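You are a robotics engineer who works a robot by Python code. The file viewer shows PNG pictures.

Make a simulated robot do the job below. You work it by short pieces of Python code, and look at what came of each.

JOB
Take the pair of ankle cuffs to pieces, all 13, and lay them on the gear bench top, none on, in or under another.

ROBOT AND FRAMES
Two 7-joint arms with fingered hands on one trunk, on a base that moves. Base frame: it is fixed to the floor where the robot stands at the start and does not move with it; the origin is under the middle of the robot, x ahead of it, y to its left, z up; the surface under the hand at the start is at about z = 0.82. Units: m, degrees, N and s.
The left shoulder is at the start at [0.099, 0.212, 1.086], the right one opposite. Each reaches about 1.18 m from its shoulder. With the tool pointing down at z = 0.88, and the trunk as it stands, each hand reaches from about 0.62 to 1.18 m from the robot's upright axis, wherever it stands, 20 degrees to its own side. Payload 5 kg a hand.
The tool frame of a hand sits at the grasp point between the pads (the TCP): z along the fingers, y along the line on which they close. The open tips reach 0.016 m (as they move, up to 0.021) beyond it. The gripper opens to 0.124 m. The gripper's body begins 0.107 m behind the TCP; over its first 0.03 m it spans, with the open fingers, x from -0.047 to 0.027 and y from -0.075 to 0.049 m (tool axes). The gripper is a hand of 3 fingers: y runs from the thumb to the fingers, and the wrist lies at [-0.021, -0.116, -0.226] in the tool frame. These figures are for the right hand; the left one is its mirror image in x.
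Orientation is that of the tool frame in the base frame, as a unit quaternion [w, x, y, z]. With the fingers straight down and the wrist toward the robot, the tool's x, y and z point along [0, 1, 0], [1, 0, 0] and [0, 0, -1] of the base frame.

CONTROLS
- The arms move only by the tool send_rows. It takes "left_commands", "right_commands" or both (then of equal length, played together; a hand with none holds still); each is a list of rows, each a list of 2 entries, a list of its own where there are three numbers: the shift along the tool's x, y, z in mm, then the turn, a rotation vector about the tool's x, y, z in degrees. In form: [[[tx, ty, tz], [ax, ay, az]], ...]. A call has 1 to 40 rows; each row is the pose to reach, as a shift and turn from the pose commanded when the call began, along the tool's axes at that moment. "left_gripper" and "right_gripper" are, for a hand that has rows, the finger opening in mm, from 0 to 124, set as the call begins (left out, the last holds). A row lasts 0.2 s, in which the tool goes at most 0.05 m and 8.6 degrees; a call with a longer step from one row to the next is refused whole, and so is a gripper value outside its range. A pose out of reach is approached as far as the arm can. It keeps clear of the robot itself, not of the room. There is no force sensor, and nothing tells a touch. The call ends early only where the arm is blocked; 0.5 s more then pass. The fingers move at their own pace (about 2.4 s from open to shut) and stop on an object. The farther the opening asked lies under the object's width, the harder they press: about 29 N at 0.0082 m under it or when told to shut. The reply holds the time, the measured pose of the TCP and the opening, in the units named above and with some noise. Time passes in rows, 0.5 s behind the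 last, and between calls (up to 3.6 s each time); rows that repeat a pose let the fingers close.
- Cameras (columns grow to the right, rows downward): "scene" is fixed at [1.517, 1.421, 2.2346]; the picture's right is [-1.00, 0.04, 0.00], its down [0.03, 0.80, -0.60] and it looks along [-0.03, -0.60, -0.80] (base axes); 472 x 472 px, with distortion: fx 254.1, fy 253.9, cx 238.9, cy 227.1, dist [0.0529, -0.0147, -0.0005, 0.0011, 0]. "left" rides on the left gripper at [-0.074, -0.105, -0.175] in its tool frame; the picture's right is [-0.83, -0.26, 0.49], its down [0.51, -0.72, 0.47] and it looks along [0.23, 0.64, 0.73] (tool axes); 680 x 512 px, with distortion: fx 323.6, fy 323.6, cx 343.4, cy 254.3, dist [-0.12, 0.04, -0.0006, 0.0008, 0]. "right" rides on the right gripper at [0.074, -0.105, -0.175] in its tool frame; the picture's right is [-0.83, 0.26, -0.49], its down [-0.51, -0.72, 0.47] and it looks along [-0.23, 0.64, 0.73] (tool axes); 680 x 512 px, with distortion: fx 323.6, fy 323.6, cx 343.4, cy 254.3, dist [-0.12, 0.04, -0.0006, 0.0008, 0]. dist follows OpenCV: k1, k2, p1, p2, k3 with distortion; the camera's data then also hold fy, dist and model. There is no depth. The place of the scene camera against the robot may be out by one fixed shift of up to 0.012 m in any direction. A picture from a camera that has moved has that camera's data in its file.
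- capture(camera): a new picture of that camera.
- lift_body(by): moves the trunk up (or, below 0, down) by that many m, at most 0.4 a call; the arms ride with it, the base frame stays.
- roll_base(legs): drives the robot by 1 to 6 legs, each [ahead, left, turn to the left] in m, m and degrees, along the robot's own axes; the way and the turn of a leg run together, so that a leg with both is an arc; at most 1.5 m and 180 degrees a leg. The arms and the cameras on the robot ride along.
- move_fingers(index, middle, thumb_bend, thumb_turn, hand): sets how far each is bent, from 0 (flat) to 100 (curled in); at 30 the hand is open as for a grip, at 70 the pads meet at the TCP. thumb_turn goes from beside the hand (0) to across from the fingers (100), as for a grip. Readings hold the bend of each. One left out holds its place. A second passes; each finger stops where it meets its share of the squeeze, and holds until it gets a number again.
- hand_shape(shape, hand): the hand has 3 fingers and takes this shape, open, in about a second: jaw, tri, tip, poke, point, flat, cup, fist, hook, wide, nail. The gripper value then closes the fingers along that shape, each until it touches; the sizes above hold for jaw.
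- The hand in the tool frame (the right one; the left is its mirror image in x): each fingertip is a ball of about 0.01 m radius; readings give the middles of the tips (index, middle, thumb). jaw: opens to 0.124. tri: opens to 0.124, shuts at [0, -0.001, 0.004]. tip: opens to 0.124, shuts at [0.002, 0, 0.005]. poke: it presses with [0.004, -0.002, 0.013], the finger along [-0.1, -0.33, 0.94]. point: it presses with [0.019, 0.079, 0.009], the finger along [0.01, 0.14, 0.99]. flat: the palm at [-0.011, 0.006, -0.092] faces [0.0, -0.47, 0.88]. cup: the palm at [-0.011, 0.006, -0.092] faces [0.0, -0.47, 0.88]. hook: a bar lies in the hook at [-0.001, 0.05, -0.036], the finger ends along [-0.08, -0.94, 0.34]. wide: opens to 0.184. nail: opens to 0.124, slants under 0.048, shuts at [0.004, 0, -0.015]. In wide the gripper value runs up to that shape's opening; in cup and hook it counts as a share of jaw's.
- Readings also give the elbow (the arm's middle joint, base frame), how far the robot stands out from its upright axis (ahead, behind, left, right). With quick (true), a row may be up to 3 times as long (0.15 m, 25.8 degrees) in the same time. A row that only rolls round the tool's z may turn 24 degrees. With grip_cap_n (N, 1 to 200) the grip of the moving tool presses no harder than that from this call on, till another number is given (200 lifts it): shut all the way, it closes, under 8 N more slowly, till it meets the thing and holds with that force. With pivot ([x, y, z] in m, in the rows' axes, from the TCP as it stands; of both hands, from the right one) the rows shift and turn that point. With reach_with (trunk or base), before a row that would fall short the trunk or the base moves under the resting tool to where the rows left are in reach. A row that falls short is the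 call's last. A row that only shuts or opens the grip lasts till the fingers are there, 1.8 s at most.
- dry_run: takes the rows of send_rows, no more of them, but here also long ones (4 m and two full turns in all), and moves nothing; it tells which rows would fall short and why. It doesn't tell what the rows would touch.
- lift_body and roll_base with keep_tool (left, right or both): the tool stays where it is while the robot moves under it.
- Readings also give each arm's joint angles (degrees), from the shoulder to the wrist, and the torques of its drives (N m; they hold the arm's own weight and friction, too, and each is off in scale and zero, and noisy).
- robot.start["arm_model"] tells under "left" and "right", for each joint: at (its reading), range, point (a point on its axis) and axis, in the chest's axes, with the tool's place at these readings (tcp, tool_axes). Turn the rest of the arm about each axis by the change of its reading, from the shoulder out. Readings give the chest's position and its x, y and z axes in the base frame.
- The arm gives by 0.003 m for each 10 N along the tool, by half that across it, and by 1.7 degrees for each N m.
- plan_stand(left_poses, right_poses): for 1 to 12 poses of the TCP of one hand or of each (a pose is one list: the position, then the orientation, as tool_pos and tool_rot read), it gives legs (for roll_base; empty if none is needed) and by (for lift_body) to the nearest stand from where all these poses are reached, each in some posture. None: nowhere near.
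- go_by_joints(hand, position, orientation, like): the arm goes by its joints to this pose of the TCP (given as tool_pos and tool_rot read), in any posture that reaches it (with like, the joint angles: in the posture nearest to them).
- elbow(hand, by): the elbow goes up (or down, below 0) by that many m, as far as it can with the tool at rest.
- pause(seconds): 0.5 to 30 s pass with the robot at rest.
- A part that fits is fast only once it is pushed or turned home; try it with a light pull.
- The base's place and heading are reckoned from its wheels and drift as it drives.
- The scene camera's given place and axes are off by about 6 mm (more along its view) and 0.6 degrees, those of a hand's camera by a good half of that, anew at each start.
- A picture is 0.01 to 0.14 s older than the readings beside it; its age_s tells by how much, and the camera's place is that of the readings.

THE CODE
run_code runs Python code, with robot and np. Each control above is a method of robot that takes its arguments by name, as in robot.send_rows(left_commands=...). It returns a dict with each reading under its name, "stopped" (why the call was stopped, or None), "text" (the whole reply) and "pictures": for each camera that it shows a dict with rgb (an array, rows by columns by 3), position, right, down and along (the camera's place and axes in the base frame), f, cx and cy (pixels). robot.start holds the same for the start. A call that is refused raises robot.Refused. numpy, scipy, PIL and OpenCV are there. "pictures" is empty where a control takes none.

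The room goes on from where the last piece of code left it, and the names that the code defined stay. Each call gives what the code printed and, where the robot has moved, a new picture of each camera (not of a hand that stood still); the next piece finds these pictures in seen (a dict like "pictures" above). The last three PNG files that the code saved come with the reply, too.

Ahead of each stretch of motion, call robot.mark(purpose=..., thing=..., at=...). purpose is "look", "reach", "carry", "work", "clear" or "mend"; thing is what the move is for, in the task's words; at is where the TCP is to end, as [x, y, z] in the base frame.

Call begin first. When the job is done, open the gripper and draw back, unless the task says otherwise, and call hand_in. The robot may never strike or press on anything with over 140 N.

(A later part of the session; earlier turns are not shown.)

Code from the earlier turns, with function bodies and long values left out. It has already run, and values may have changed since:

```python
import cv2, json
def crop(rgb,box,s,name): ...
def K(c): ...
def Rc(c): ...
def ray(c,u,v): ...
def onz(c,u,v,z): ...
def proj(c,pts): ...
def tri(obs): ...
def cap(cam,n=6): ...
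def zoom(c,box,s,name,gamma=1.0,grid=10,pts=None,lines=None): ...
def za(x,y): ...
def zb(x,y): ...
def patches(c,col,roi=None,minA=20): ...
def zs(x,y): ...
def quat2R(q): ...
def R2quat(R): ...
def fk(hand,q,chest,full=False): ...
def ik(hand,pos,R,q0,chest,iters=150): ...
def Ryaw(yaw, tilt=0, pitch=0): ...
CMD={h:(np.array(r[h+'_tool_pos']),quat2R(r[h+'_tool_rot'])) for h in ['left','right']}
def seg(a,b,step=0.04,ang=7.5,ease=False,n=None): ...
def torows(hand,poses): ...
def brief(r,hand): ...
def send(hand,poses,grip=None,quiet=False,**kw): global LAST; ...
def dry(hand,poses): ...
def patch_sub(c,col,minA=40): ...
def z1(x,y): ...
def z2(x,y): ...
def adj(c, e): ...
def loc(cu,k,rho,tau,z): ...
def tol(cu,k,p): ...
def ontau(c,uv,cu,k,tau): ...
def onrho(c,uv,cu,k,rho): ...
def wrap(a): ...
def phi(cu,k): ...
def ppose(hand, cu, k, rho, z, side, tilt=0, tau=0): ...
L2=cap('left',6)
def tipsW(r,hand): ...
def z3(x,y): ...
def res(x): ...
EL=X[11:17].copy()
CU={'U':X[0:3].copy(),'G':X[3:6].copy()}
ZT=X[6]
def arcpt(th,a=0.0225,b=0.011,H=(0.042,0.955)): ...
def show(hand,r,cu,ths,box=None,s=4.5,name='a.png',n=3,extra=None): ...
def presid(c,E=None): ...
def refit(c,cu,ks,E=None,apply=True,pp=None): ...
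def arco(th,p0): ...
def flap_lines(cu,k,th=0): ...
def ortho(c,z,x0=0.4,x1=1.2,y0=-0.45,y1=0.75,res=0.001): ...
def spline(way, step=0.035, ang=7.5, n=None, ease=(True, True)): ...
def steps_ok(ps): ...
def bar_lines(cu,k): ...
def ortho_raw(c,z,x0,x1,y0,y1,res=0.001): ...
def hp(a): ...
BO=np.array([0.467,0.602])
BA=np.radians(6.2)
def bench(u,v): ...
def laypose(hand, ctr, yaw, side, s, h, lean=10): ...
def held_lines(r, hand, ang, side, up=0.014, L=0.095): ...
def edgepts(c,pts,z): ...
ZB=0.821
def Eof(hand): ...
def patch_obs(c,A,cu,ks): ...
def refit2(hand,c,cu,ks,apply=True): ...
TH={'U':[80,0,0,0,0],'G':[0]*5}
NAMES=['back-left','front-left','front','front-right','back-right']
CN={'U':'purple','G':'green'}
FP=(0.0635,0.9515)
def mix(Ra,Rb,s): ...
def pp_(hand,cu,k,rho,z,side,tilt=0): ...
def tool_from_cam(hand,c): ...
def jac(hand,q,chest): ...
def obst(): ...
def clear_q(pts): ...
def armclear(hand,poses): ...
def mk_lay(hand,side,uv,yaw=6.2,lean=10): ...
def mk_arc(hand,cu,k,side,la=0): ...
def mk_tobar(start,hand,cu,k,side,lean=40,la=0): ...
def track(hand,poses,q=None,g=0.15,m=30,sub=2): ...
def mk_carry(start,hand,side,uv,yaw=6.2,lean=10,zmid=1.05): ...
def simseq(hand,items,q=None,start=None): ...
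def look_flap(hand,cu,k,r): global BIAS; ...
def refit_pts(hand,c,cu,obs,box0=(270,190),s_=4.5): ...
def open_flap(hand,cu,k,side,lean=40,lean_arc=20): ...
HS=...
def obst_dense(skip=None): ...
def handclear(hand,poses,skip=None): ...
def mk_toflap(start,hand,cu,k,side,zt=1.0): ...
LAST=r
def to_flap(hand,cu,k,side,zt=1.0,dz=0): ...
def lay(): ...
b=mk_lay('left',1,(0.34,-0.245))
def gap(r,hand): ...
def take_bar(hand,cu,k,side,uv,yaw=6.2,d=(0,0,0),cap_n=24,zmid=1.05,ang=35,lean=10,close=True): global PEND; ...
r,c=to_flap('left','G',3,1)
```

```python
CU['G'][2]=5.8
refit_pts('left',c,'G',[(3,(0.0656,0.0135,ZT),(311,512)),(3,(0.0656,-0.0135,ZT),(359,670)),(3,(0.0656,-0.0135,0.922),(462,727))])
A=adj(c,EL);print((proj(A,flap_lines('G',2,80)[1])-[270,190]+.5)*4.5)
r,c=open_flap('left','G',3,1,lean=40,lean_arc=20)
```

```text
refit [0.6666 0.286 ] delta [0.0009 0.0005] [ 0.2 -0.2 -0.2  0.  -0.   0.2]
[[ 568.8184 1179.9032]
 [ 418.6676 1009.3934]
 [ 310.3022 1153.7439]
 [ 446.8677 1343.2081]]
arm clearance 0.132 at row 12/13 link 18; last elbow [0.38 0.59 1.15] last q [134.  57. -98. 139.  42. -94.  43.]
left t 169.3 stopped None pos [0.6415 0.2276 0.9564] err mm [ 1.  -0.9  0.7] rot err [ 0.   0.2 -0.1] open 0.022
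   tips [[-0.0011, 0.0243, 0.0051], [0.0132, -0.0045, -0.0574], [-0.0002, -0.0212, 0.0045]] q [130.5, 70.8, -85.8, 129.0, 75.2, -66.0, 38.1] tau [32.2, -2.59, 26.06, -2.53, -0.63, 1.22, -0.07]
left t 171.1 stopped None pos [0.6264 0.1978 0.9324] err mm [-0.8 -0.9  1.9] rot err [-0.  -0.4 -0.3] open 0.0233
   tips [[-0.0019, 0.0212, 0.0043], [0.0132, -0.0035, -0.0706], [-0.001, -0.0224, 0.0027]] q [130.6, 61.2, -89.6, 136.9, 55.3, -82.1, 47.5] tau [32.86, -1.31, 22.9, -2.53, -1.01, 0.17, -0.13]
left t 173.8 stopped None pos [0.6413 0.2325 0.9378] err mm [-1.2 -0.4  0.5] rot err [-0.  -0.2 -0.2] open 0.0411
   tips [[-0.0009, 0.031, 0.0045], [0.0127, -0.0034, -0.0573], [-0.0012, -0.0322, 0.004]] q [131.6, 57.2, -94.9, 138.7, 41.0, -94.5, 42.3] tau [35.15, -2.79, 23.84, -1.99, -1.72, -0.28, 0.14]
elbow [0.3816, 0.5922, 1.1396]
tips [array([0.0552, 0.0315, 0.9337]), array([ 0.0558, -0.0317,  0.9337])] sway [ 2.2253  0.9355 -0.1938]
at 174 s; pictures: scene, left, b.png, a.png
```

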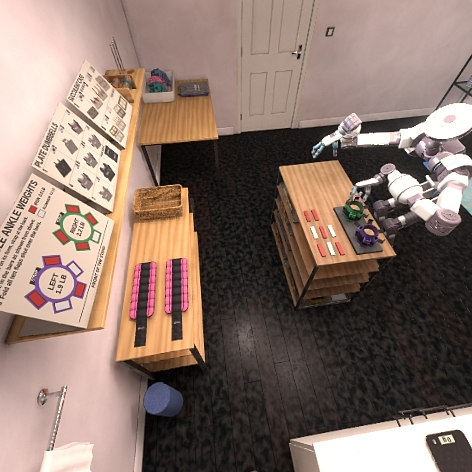

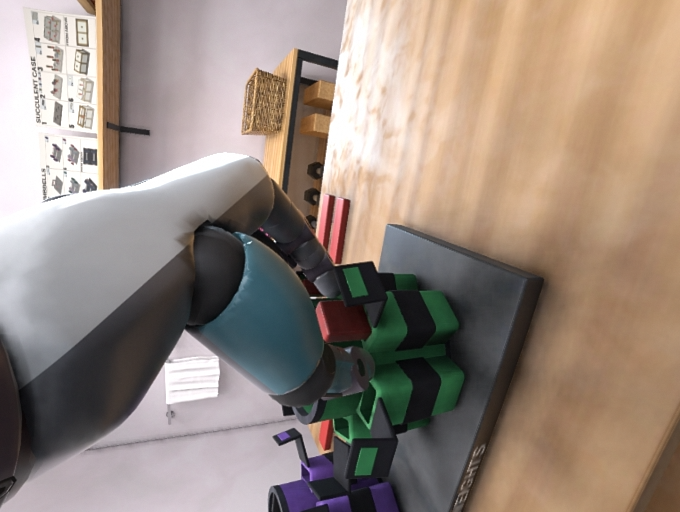

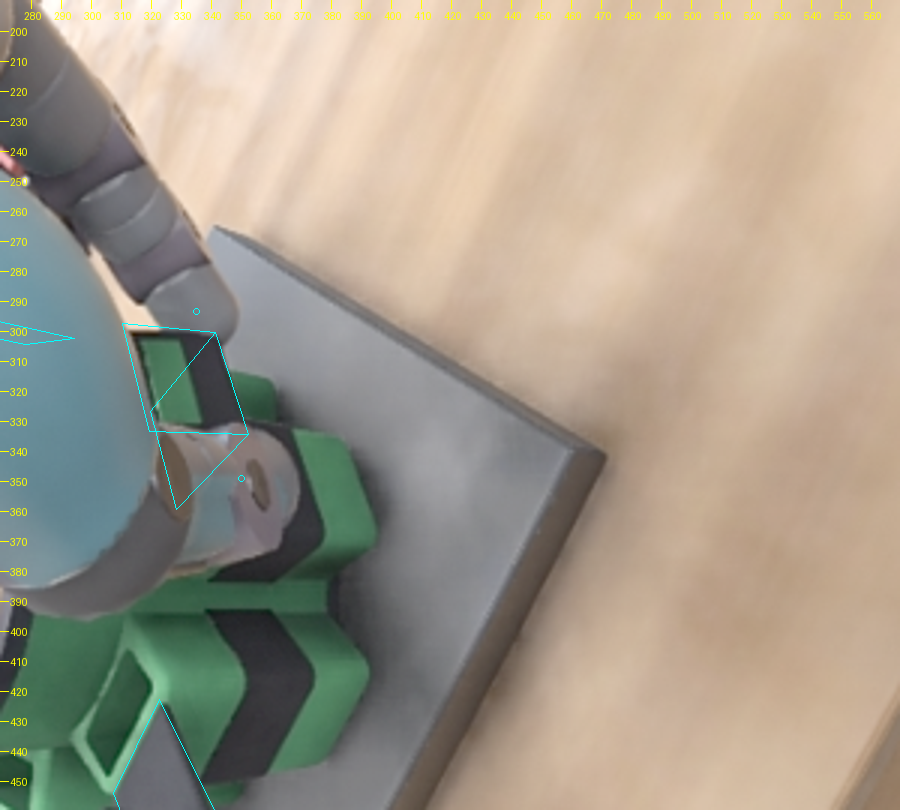

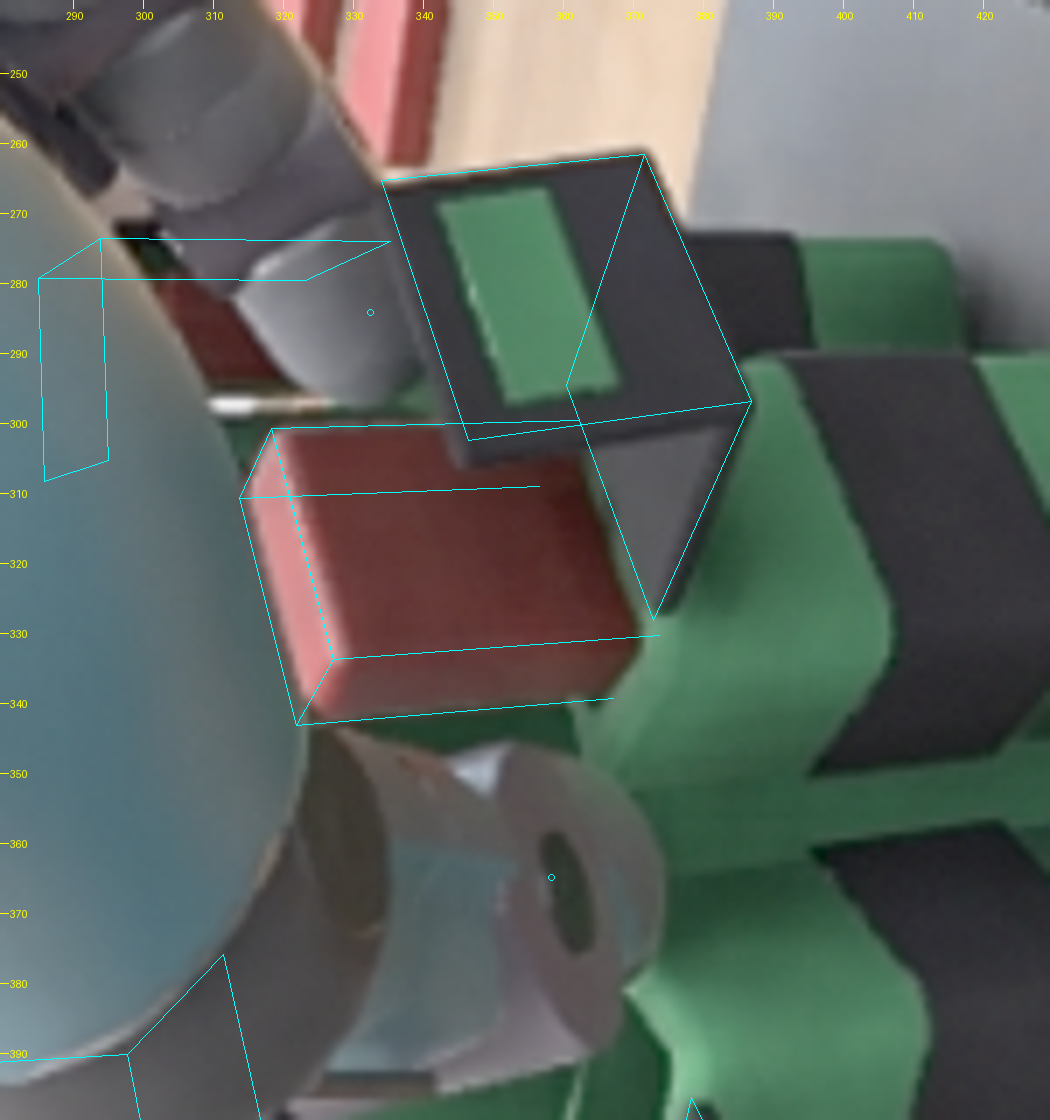

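```python
b=mk_lay('left',1,(0.34,-0.39));print(min(handclear('left',b)))
assert min(handclear('left',b))[0]>20
r,c=take_bar('left','G',3,1,(0.34,-0.39),d=(-0.0008,0,0.0),ang=30)
```

```text
(39, 13)
arm clearance 0.128 at row 15/16 link 7; last elbow [0.39 0.59 1.13] last q [128.  56. -86. 101.  68. -67.  59.]
left t 176.0 stopped None pos [0.6425 0.2326 0.9372] err mm [-0.3 -1.  -0.1] rot err [-0.2 -0.1 -0.3] open 0.0197
   tips [[-0.0032, 0.0183, 0.0054], [0.0132, -0.0035, -0.0692], [0.0007, -0.021, 0.0035]] q [131.6, 57.3, -94.9, 138.7, 40.9, -94.4, 42.2] tau [35.16, -3.34, 24.64, -1.12, -1.29, -0.64, 0.08]
left t 179.8 stopped None pos [0.8463 0.2512 0.9557] err mm [-1.   1.4  0.4] rot err [0.1 0.1 0.1] open 0.0192
   tips [[-0.0032, 0.0183, 0.0054], [0.013, -0.0024, -0.0713], [0.0001, -0.0221, 0.0032]] q [126.2, 55.7, -83.1, 101.3, 67.2, -68.1, 58.6] tau [47.49, -1.65, 31.74, -1.12, -1.13, 1.39, -0.01]
elbow [0.3935, 0.5857, 1.1172]
arm clearance 0.038 at row 8/9 link 18; last elbow [0.37 0.6  1.07] last q [118.  59. -87. 101.  61. -58.  59.]
at 180 s; pictures: scene, left, b.png
```

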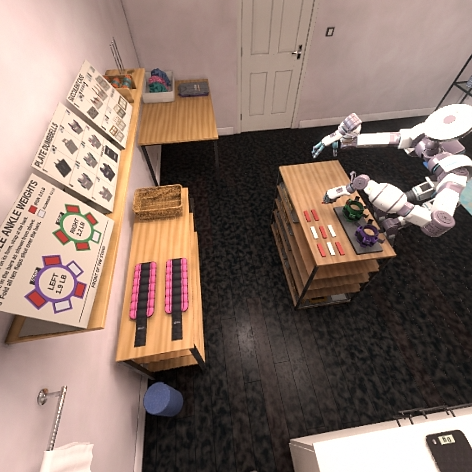

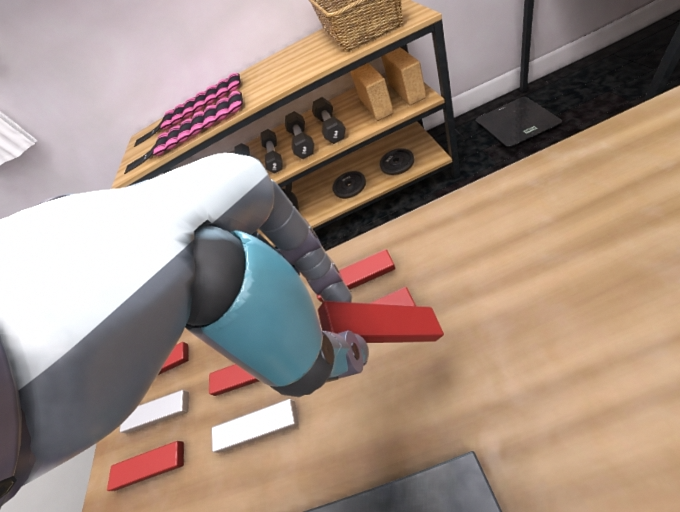

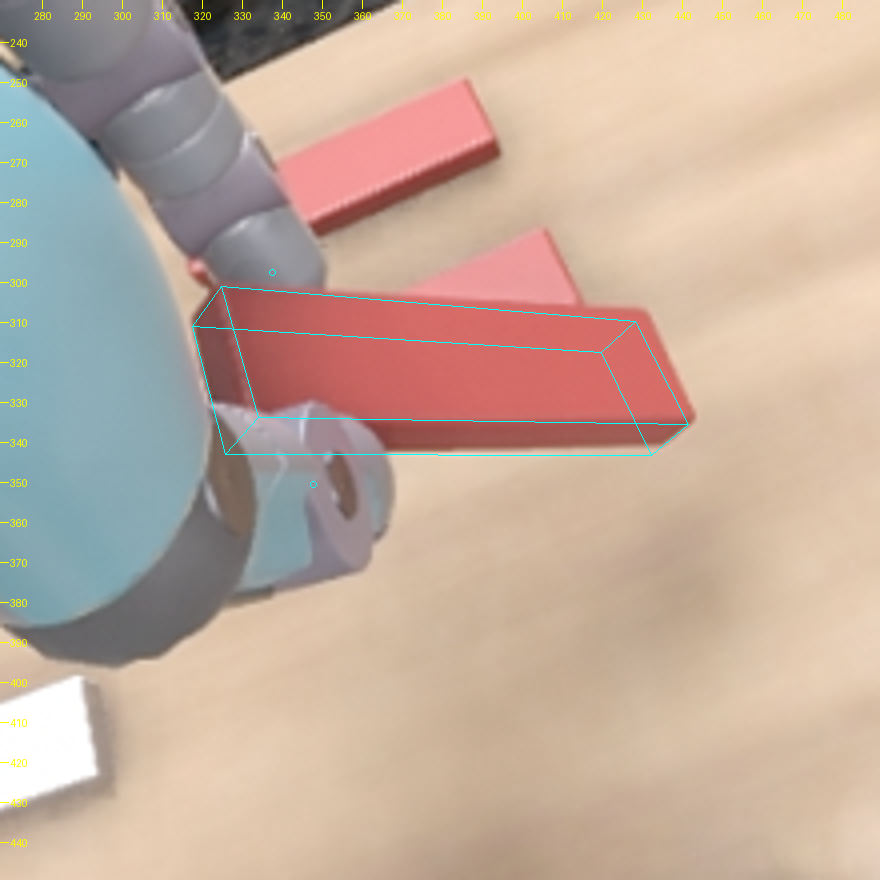

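```python
r,c=lay()
A=adj(L2,EL)
cuU0=np.array([0.6458,0.4914,6.24])
ls=[]
for z in [0.905,0.915,0.925]:
    ls.append(proj(A,[loc(cuU0,k,0.038,0,z) for k in np.linspace(0,6,40)]))
ls.append(proj(A,[loc(cuU0,k,0.0465,0,0.951) for k in np.linspace(0,6,40)]))
zoom(L2,(340,190,540,360),6,'a.png',0.6,lines=ls)
```

```text
arm clearance 0.038 at row 8/9 link 18; last elbow [0.37 0.6  1.07] last q [118.  59. -87. 101.  61. -58.  59.]
left t 181.9 stopped None pos [0.8418 0.2927 0.8376] err mm [-0.9  1.2  2.8] rot err [ 0.1 -0.4  0.1] open 0.0187
   tips [[-0.0034, 0.0165, 0.005], [0.013, -0.0024, -0.0713], [-0.0007, -0.0214, 0.0034]] q [116.2, 59.4, -85.3, 100.8, 60.9, -57.4, 58.4] tau [42.08, 2.2, 28.67, 1.01, -0.86, 0.84, -0.07]
elbow [0.3665, 0.6088, 1.0705]
at 182 s; pictures: scene, left, c.png, a.png
```

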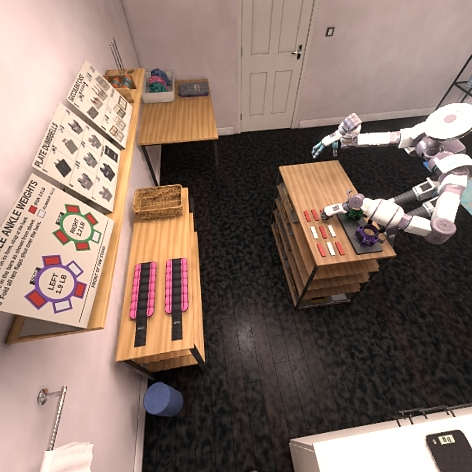

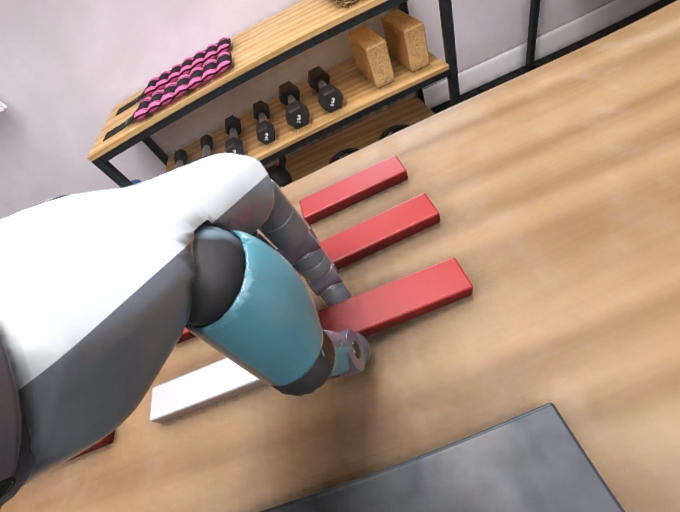

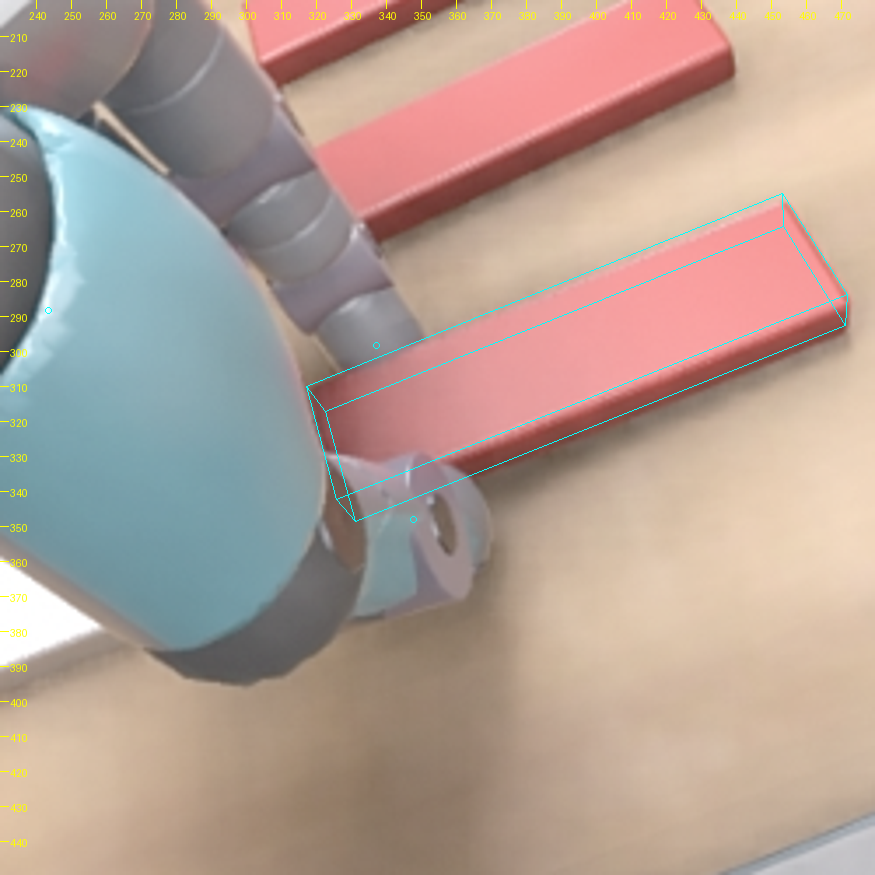

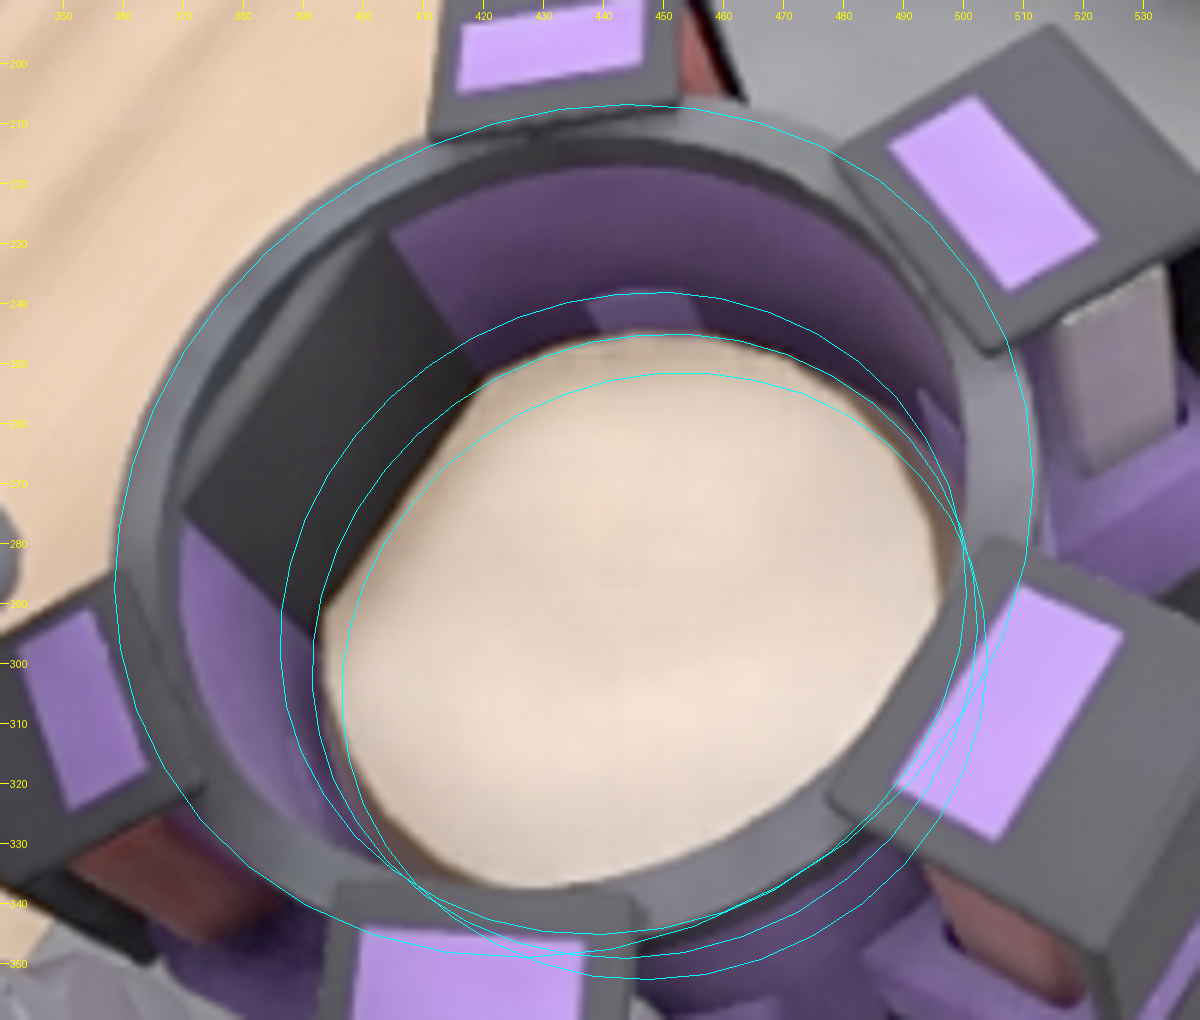

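```python
chestC=(np.array(LAST['chest position']),np.array(LAST['chest axes']).T)
print(LAST['right_tool_pos'],LAST['right_tool_rot'],LAST['right_joint angles'],LAST['right_elbow'],CMD['right'][0])
def rep(hand,nm,sq,q):
    T=track(hand,sq,q);q=T[-1][0];err=max(np.linalg.norm(fk(hand,t[0],chestC)[0]-p[0]) for t,p in zip(T,sq))
    print(f'{hand} {nm} n{len(sq)} cl {min(clear_q(p)[0] for _,p in T):.3f} elbow {T[-1][1][3].round(2)} wrist {T[-1][1][5].round(2)} err {err:.3f} q {q.round().astype(int).tolist()}');return q
CU['G']=np.array([0.6668,0.2850,6.0])
bR=ppose('right','G',4,*FP,1);aR=(bR[0]+[0,0,0.032],bR[1])
midR=(CMD['right'][0]*0.35+aR[0]*0.65+[0,0,0.025],mix(CMD['right'][1],aR[1],0.7))
s1=spline([CMD['right'],midR,aR],0.036,7)
q=rep('right','hover',s1+seg(aR,bR,n=3),LAST['right_joint angles'])
s2=mk_arc('right','G',4,1,20);s3=mk_tobar(s2[-1],'right','G',4,1,40,20);q=rep('right','bar',s2+s3,q)
s4=mk_carry(s3[-1],'right',1,(0.40,-0.535));q=rep('right','carry',s4,q);s5=mk_lay('right',1,(0.40,-0.535));q=rep('right','lay',s5,q)
print(min(handclear('right',s5)))
def cuffpose(cu,z,yaw=None,xy=None):
    R=Ryaw(CU[cu][2] if yaw is None else yaw);return (np.r_[CU[cu][:2] if xy is None else xy,z+0.004],R)
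for yaw in [6,36,66,96]:
    gq=cuffpose('G',0.936,yaw);up=cuffpose('G',1.05,yaw);dn=cuffpose('G',0.921,yaw,bench(0.26,-0.81))
    q2=rep('right',f'cuff yaw{yaw}',spline([s5[-1],(s5[-1][0]+[0,0,0.15],mix(s5[-1][1],up[1],.3)),cuffpose('G',1.0,yaw),gq]),q)
    q2=rep('right','   lift',seg(gq,up),q2)
    q2=rep('right','   place',spline([up,(dn[0]+[0,0,0.1],dn[1]),dn]),q2)
wait=(np.array([0.66,0.56,1.06]),Ryaw(7))
sl=spline([CMD['left'],(CMD['left'][0]+[0,0,0.05],CMD['left'][1]),(np.array([0.80,0.37,1.0]),mix(CMD['left'][1],wait[1],.5)),wait],0.036,7)
q=rep('left','wait',sl,LAST['left_joint angles']);print(handclear('left',sl))
gq=cuffpose('U',0.936);up=cuffpose('U',1.06)
q=rep('left','cuff',seg(wait,gq)+seg(gq,up),q)
for uv,yw in [((0.17,-0.585),7),((0.17,-0.585),-20),((0.2,-0.585),-30)]:
    dn=cuffpose('U',0.921,yw,bench(*uv));rep('left',f'place {uv} {yw}',spline([up,(dn[0]+[0,0,0.13],dn[1]),dn]),q)
```

```text
[0.8387, -0.0501, 1.1137] [0.0, 0.708, 0.707, 0.0] [110.7, 17.1, -38.4, 93.3, 38.2, -113.1, 41.5] [0.5548, -0.3321, 1.0228] [ 0.8393 -0.0504  1.1129]
right hover n14 cl 0.126 elbow [ 0.56 -0.25  1.  ] wrist [0.62 0.15 1.18] err 0.000 q [110, 9, -64, 101, 51, -89, 44]
right bar n13 cl 0.004 elbow [ 0.51 -0.3   0.88] wrist [0.7  0.04 1.1 ] err 0.000 q [93, 13, -50, 98, 69, -70, 43]
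right carry n17 cl 0.007 elbow [ 0.57 -0.25  1.08] wrist [0.81 0.12 1.18] err 0.000 q [120, 8, -73, 72, 45, -88, 48]
right lay n9 cl 0.108 elbow [ 0.57 -0.22  1.02] wrist [0.8  0.16 1.06] err 0.000 q [113, 5, -78, 69, 40, -82, 53]
(65, 13)
right cuff yaw6 n17 cl 0.123 elbow [ 0.57 -0.19  1.11] wrist [0.55 0.25 1.17] err 0.000 q [125, 1, -83, 99, 54, -96, 87]
right    lift n3 cl 0.170 elbow [ 0.57 -0.18  1.2 ] wrist [0.55 0.25 1.28] err 0.000 q [135, 1, -79, 95, 63, -98, 84]
right    place n22 cl 0.237 elbow [ 0.43 -0.56  1.11] wrist [ 0.7  -0.21  1.15] err 0.000 q [125, 50, -85, 107, 62, -72, 54]
right cuff yaw36 n17 cl 0.124 elbow [ 0.57 -0.22  1.04] wrist [0.59 0.2  1.17] err 0.000 q [115, 6, -73, 101, 53, -86, 53]
right    lift n3 cl 0.170 elbow [ 0.57 -0.21  1.11] wrist [0.59 0.2  1.28] err 0.000 q [123, 4, -67, 97, 60, -91, 51]
right    place n22 cl 0.139 elbow [ 0.42 -0.55  1.01] wrist [ 0.73 -0.26  1.15] err 0.000 q [106, 48, -58, 101, 73, -72, 12]
right cuff yaw66 n17 cl 0.126 elbow [ 0.56 -0.24  1.01] wrist [0.64 0.17 1.17] err 0.000 q [112, 7, -68, 96, 67, -76, 18]
right    lift n3 cl 0.159 elbow [ 0.57 -0.22  1.08] wrist [0.64 0.17 1.28] err 0.000 q [120, 5, -63, 93, 74, -82, 18]
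right    place n22 cl 0.113 elbow [ 0.44 -0.52  0.99] wrist [ 0.79 -0.29  1.15] err 0.000 q [102, 43, -50, 91, 89, -80, -26]
right cuff yaw96 n17 cl 0.126 elbow [ 0.56 -0.22  1.01] wrist [0.7  0.17 1.17] err 0.000 q [111, 5, -64, 87, 86, -78, -20]
right    lift n3 cl 0.152 elbow [ 0.57 -0.2   1.08] wrist [0.7  0.17 1.28] err 0.000 q [119, 2, -60, 83, 91, -83, -17]
right    place n22 cl 0.159 elbow [ 0.47 -0.5   1.03] wrist [ 0.85 -0.29  1.15] err 0.000 q [111, 40, -62, 79, 108, -87, -58]
left wait n14 cl 0.052 elbow [0.15 0.69 1.13] wrist [0.54 0.57 1.29] err 0.000 q [134, 88, -77, 108, 80, -78, 28]
[(50, 8), (51, 7), (50, 6), (56, 6), (59, 5), (59, 5), (61, 4), (67, 4), (71, 4), (82, 4), (87, 4), (94, 4), (95, 4), (96, 0)]
left cuff n8 cl 0.132 elbow [0.16 0.69 1.13] wrist [0.53 0.5  1.29] err 0.000 q [134, 86, -76, 116, 78, -81, 37]
left place (0.17, -0.585) 7 n22 cl 0.148 elbow [0.49 0.48 1.18] wrist [0.58 0.05 1.15] err 0.000 q [135, 38, -96, 121, 60, -86, 92]
left place (0.17, -0.585) -20 n22 cl 0.117 elbow [0.46 0.52 1.11] wrist [0.6  0.1  1.15] err 0.000 q [125, 44, -84, 121, 61, -75, 60]
left place (0.2, -0.585) -30 n22 cl 0.113 elbow [0.46 0.52 1.1 ] wrist [0.64 0.12 1.15] err 0.000 q [123, 44, -83, 115, 67, -68, 44]
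at 182 s; pictures: none, as the robot has not moved
```

```python
def clear_q(pts):
    O=obst()
    chain=np.vstack([np.linspace(pts[3],pts[4],6),np.linspace(pts[4],pts[5],12),pts[6:7]])
    rad=np.r_[[0.06]*6,[0.062]+[0.074]*7+[0.062,0.055,0.05,0.05],0.04]
    d=np.linalg.norm(chain[:,None]-O[None],axis=2).min(1)-rad
    uvv=(chain[:,:2]-BO)@np.array([[np.cos(BA),np.sin(BA)],[-np.sin(BA),np.cos(BA)]]).T
    db=np.sqrt(np.maximum(-uvv[:,0],0)**2+np.maximum(np.maximum(uvv[:,1],-0.975-uvv[:,1]),0)**2+np.maximum(chain[:,2]-ZB,0)**2)-rad
    return min(d.min(),db.min()),int(d.argmin())
q1=rep('right','hover',s1+seg(aR,bR,n=3),LAST['right_joint angles'])
for lean,pl in [(40,10),(30,20),(25,25)]:
    s2=mk_arc('right','G',4,1,0);s3=mk_tobar(s2[-1],'right','G',4,1,lean,0);q=rep('right',f'bar {lean}',s2+s3,q1)
    s4=mk_carry(s3[-1],'right',1,(0.46,-0.535),6.2,pl);q=rep('right','carry',s4,q);s5=mk_lay('right',1,(0.46,-0.535),6.2,pl);q=rep('right','lay',s5,q)
    print(min(handclear('right',s5)),min(handclear('right',s2+s3,('G',4))))
```

```text
right hover n14 cl 0.121 elbow [ 0.56 -0.25  1.  ] wrist [0.62 0.15 1.18] err 0.000 q [110, 9, -64, 101, 51, -89, 44]
right bar 40 n15 cl 0.022 elbow [ 0.51 -0.3   0.88] wrist [0.7  0.04 1.1 ] err 0.000 q [93, 14, -50, 98, 69, -70, 43]
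right carry n17 cl 0.024 elbow [ 0.57 -0.2   1.09] wrist [0.87 0.12 1.18] err 0.000 q [121, 3, -72, 57, 45, -82, 41]
right lay n9 cl 0.128 elbow [ 0.57 -0.17  1.03] wrist [0.86 0.16 1.06] err 0.000 q [115, -1, -77, 53, 40, -76, 46]
(121, 13) (12, 0)
right bar 30 n13 cl 0.039 elbow [ 0.52 -0.29  0.91] wrist [0.68 0.06 1.12] err 0.000 q [98, 13, -54, 99, 64, -74, 45]
right carry n17 cl 0.041 elbow [ 0.57 -0.17  1.11] wrist [0.86 0.16 1.17] err 0.000 q [124, -1, -79, 53, 44, -85, 39]
right lay n9 cl 0.100 elbow [ 0.56 -0.13  1.06] wrist [0.86 0.2  1.05] err 0.000 q [118, -6, -83, 48, 40, -78, 44]
(119, 13) (12, 0)
right bar 25 n13 cl 0.050 elbow [ 0.53 -0.29  0.93] wrist [0.67 0.08 1.13] err 0.000 q [100, 13, -56, 100, 61, -76, 45]
right carry n17 cl 0.052 elbow [ 0.57 -0.15  1.12] wrist [0.86 0.18 1.17] err 0.000 q [126, -3, -82, 51, 43, -86, 38]
right lay n9 cl 0.084 elbow [ 0.56 -0.11  1.06] wrist [0.85 0.22 1.05] err 0.000 q [119, -8, -87, 45, 40, -80, 43]
(116, 13) (12, 0)
at 182 s; pictures: none, as the robot has not moved
```

```python
def send2(pl,pr,gl=None,gr=None,**kw):
    global LAST
    n=max(len(pl),len(pr));pl=pl+[pl[-1]]*(n-len(pl));pr=pr+[pr[-1]]*(n-len(pr))
    a=dict(left_commands=torows('left',pl),right_commands=torows('right',pr))
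    d=robot.dry_run(**a);assert 'every row is in reach' in d['text'],d['text']
    if gl is not None:a['left_gripper']=gl
    if gr is not None:a['right_gripper']=gr
    r=robot.send_rows(**a,**kw);LAST=r
    CMD['left']=(np.array(pl[-1][0],float),pl[-1][1]);CMD['right']=(np.array(pr[-1][0],float),pr[-1][1])
    brief(r,'left');brief(r,'right');print(r['left_elbow'],r['right_elbow'])
    if r['stopped']:
        print(r['text'])
        for h in CMD: CMD[h]=(np.array(r[h+'_tool_pos']),quat2R(r[h+'_tool_rot']))
        raise RuntimeError('stopped')
    return r
robot.mark(purpose='clear',thing='bar laid on the bench',at=(CMD['left'][0]+[0,0,0.05]).tolist())
send('left',[(CMD['left'][0]+[0,0,-0.0015],CMD['left'][1])]*3,grip=42,quiet=True)
robot.mark(purpose='reach',thing='back-right flap of the green ankle cuff',at=bR[0].tolist())
r=robot.hand_shape(shape='tip',hand='right');LAST=r;print(r['right_fingertips'])
sl=spline([CMD['left'],(CMD['left'][0]+[0,0,0.05],CMD['left'][1]),(np.array([0.80,0.37,1.0]),mix(CMD['left'][1],wait[1],.5)),wait],0.036,7)
sr=[CMD['right']]*2+s1
TL=track('left',sl+[sl[-1]]*(len(sr)-len(sl)));TR=track('right',sr)
def armpts(hand,pose,pts): return np.vstack([pose[0]+(HS[:,:3]*[1 if hand=='left' else -1,1,1])@pose[1].T,np.linspace(pts[3],pts[5],10)])
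dm=[np.linalg.norm(armpts('left',a,tl[1])[:,None]-armpts('right',b,tr[1])[None],axis=2).min() for a,b,tl,tr in zip(sl+[sl[-1]]*9,sr,TL,TR)]
print(np.round(dm,2));assert min(dm)>0.2
r=send2(sl,sr,gr=42)
R1=show('right',r,'G',TH['G'],box=(100,190,400,460))
```

```text
[[-0.0003, 0.0718, 0.0029], [-0.0139, -0.0042, -0.0538], [0.0005, -0.0722, 0.0022]]
[0.3  0.3  0.28 0.25 0.23 0.21 0.2  0.2  0.2  0.2  0.21 0.22 0.24]
Traceback (most recent call last):
  File "code69", line 26, in <module>
    print(np.round(dm,2));assert min(dm)>0.2
                                 ^^^^^^^^^^^
AssertionError
at 184 s; pictures: scene, right, left
```

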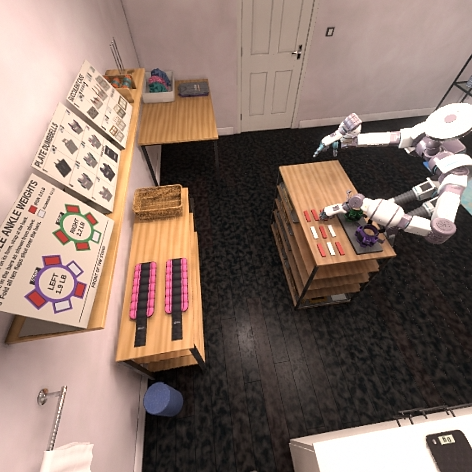

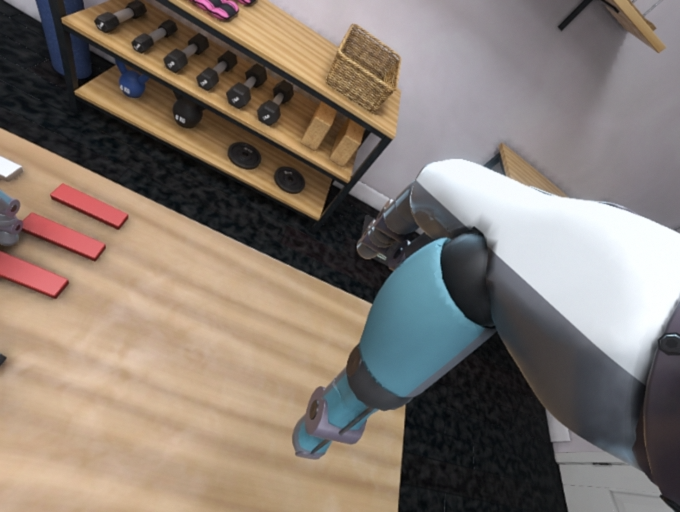

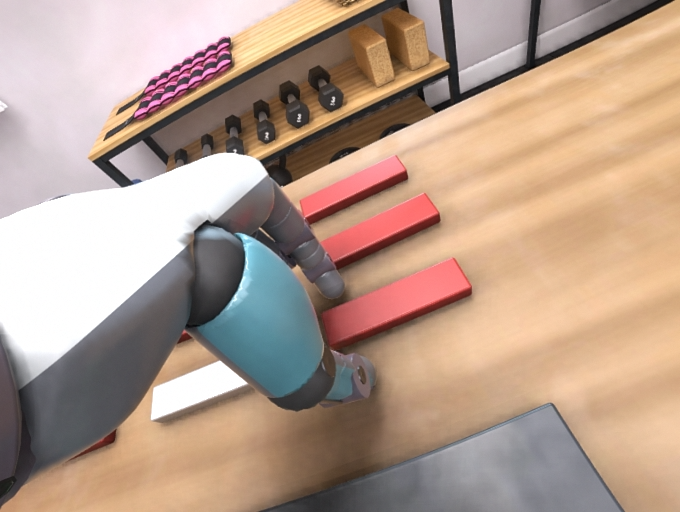

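```python
sr=[CMD['right']]*5+s1
n=max(len(sl),len(sr));slp=sl+[sl[-1]]*(n-len(sl))
TL=track('left',slp);TR=track('right',sr)
dm=[np.linalg.norm(armpts('left',a,tl[1])[:,None]-armpts('right',b,tr[1])[None],axis=2).min() for a,b,tl,tr in zip(slp,sr,TL,TR)]
print(np.round(dm,2));assert min(dm)>0.22
robot.mark(purpose='reach',thing='back-right flap of the green ankle cuff',at=bR[0].tolist())
r=send2(sl,sr,gr=42)
R1=show('right',r,'G',TH['G'],box=(100,190,400,460))
```

```text
[0.3  0.3  0.29 0.28 0.28 0.28 0.27 0.26 0.26 0.26 0.26 0.27 0.28 0.27
 0.26 0.25]
left t 187.9 stopped None pos [0.6595 0.5595 1.0612] err mm [-0.5 -0.5  1.2] rot err [-0.1 -0.1 -0.1] open 0.042
   tips [[-0.0015, 0.0313, 0.0048], [0.0131, -0.0034, -0.0569], [-0.0001, -0.0323, 0.0035]] q [132.8, 87.7, -75.8, 108.2, 80.1, -77.9, 27.7] tau [23.34, -6.01, 27.5, 0.17, -0.37, 1.11, 0.21]
right t 187.9 stopped None pos [0.7048 0.2338 0.9879] err mm [ 0.1  1.  -0.1] rot err [-0.1 -0.2  0. ] open 0.039
   tips [[0.0005, 0.0296, 0.005], [-0.0125, -0.0039, -0.0564], [-0.0005, -0.0316, 0.0039]] q [112.6, 7.9, -62.9, 99.8, 53.1, -91.1, 43.7] tau [46.16, -2.23, 13.65, 4.31, -0.83, 1.39, 0.51]
[0.1451, 0.6874, 1.1252] [0.5643, -0.2438, 1.0203]
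at 188 s; pictures: scene, right, left, a.png
```

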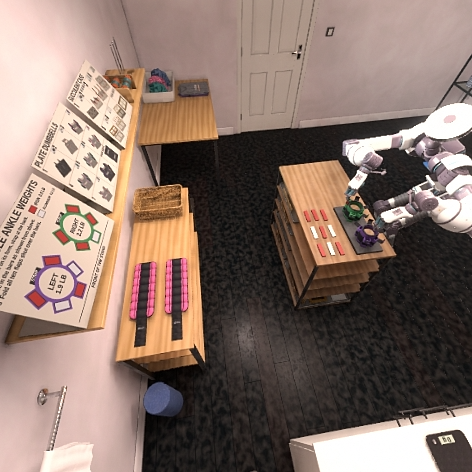

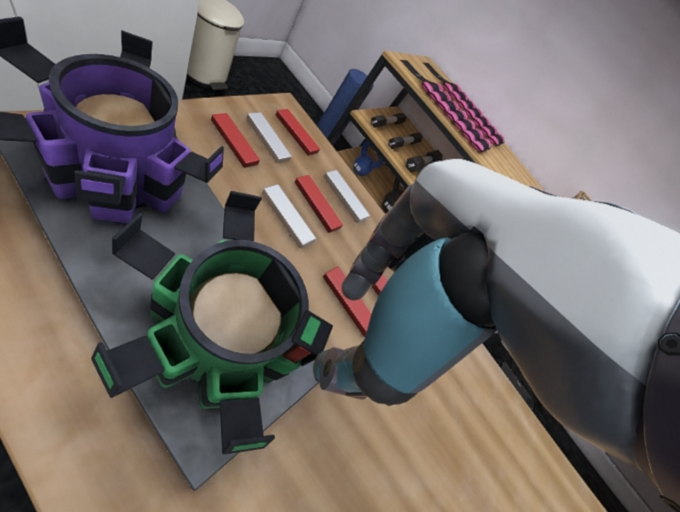

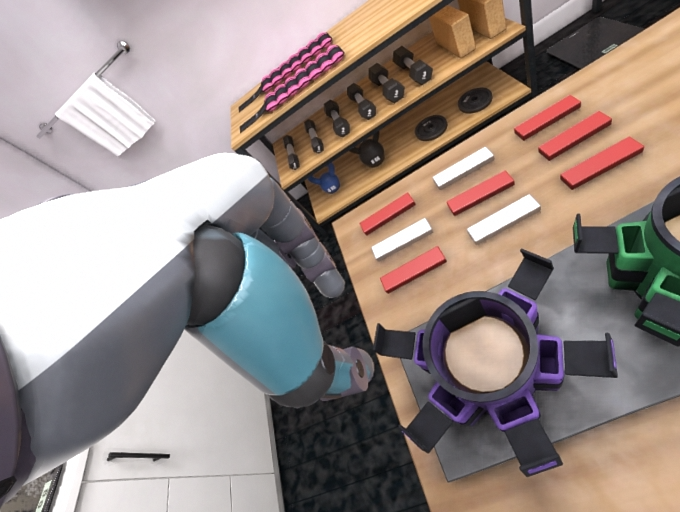

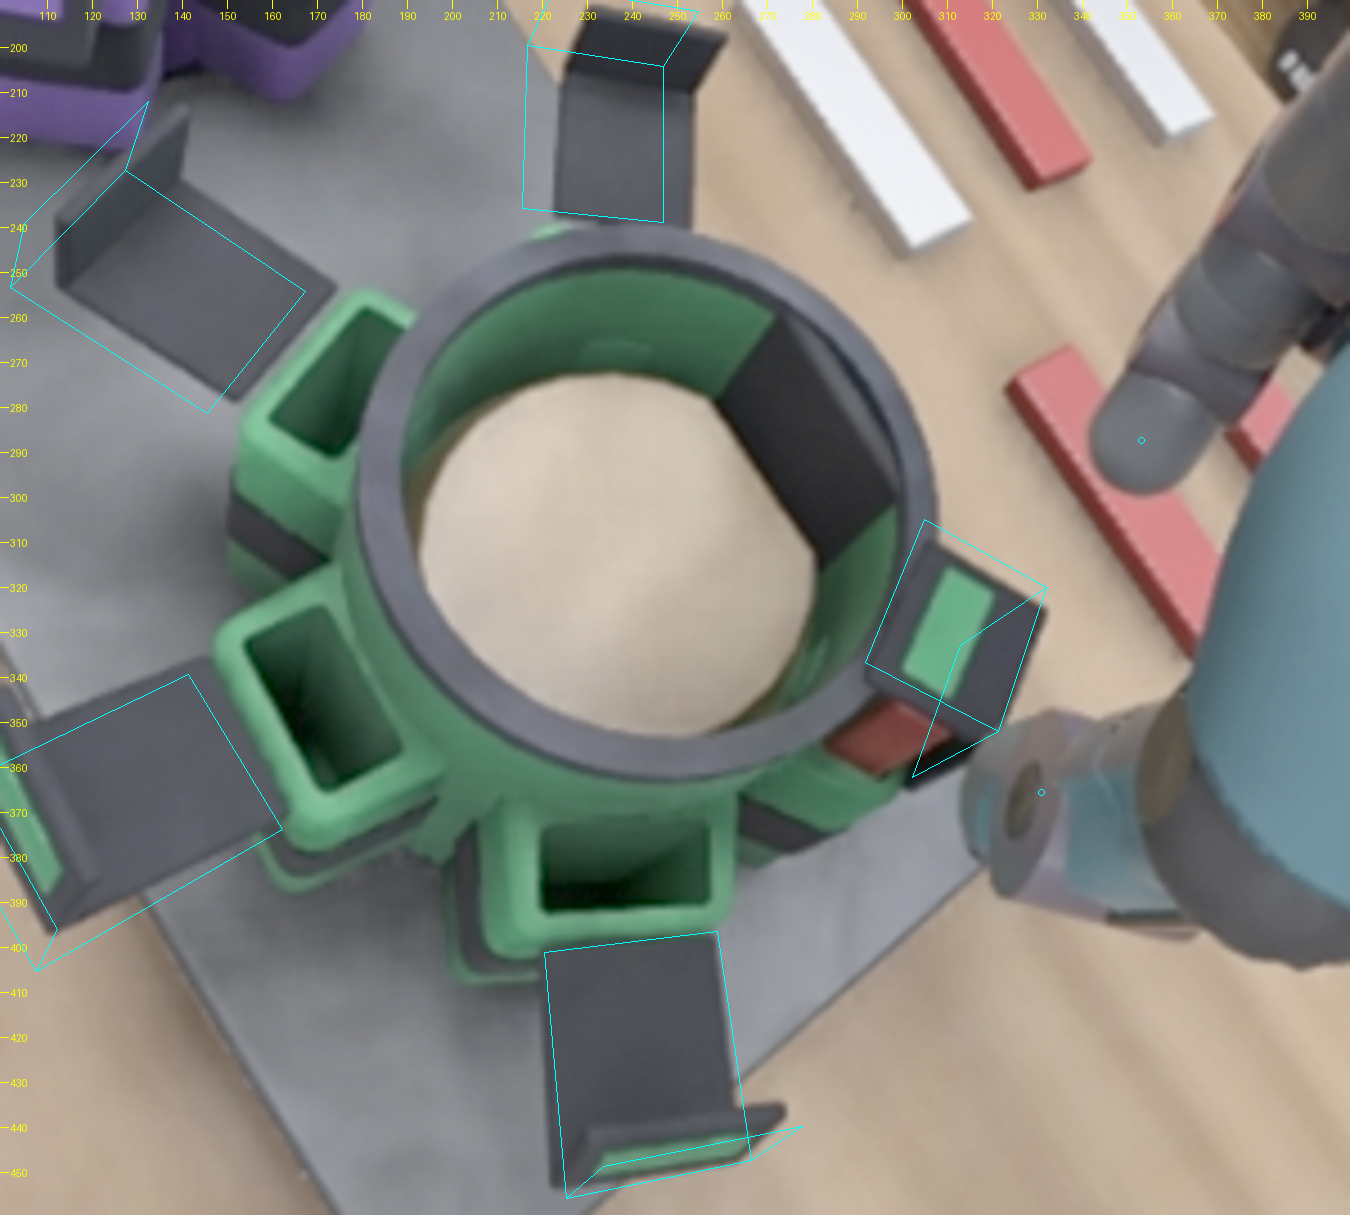

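```python
LW=cap('left',6);AW=adj(LW,EL);R1=cap('right',6)
zoom(LW,(350,85,660,300),4,'b.png',0.8,grid=20);zoom(R1,(200,100,380,260),6,'c.png',0.8,grid=20)
def bartops(c,seeds):
    rgb=c['rgb'].astype(float);out=[]
    for u,v in seeds:
        ref=rgb[v-1:v+2,u-1:u+2].mean((0,1));m=(np.abs(rgb-ref).max(2)<28).astype(np.uint8)
        n,lab=cv2.connectedComponents(m,connectivity=4);yy,xx=np.nonzero(lab==lab[v,u])
        w=np.array([onz(c,a,b,0.833)[:2] for a,b in zip(xx,yy)]);rect=cv2.minAreaRect((w*1000).astype(np.float32))
        out.append(np.r_[np.array(rect[0])/1000,0.833]);print('  ',out[-1][:2],np.round(rect[1],1),round(rect[2],1),len(xx))
    return out
BL=bartops(AW,[(387,213),(401,238),(413,268),(463,166),(480,191),(504,217)])
BR=bartops(R1,[(298,130),(269,135),(235,138),(348,194),(319,202),(289,213)])
print((np.array(BR)-BL)*1000)
```

```text
[0.9347 0.5516] [24.2 97.3] 7.7 592
   [0.8715 0.5427] [24.9 95.9] 4.1 763
   [0.8137 0.5423] [25.2 95.1] 6.1 932
   [0.9499 0.4089] [25.5 95.4] 4.7 698
   [0.8884 0.4072] [24.6 95.3] 2.5 835
   [0.8281 0.3993] [25.2 95.4] 5.6 1110
   [0.9344 0.5474] [23.3 95.1] 7.7 462
   [0.8716 0.5391] [23.4 94.4] 3.8 581
   [0.8141 0.5393] [24.1 95.3] 5.2 743
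   [0.9485 0.4063] [23.1 93.6] 4.4 524
   [0.8879 0.4063] [24.3 95.6] 2.4 714
   [0.828  0.3979] [23.1 94.1] 5.4 872
[[-0.2783 -4.2458  0.    ]
 [ 0.1454 -3.5584  0.    ]
 [ 0.4002 -3.015   0.    ]
 [-1.3786 -2.581   0.    ]
 [-0.5276 -0.8866  0.    ]
 [-0.0908 -1.3567  0.    ]]
at 188 s; pictures: b.png, c.png
```

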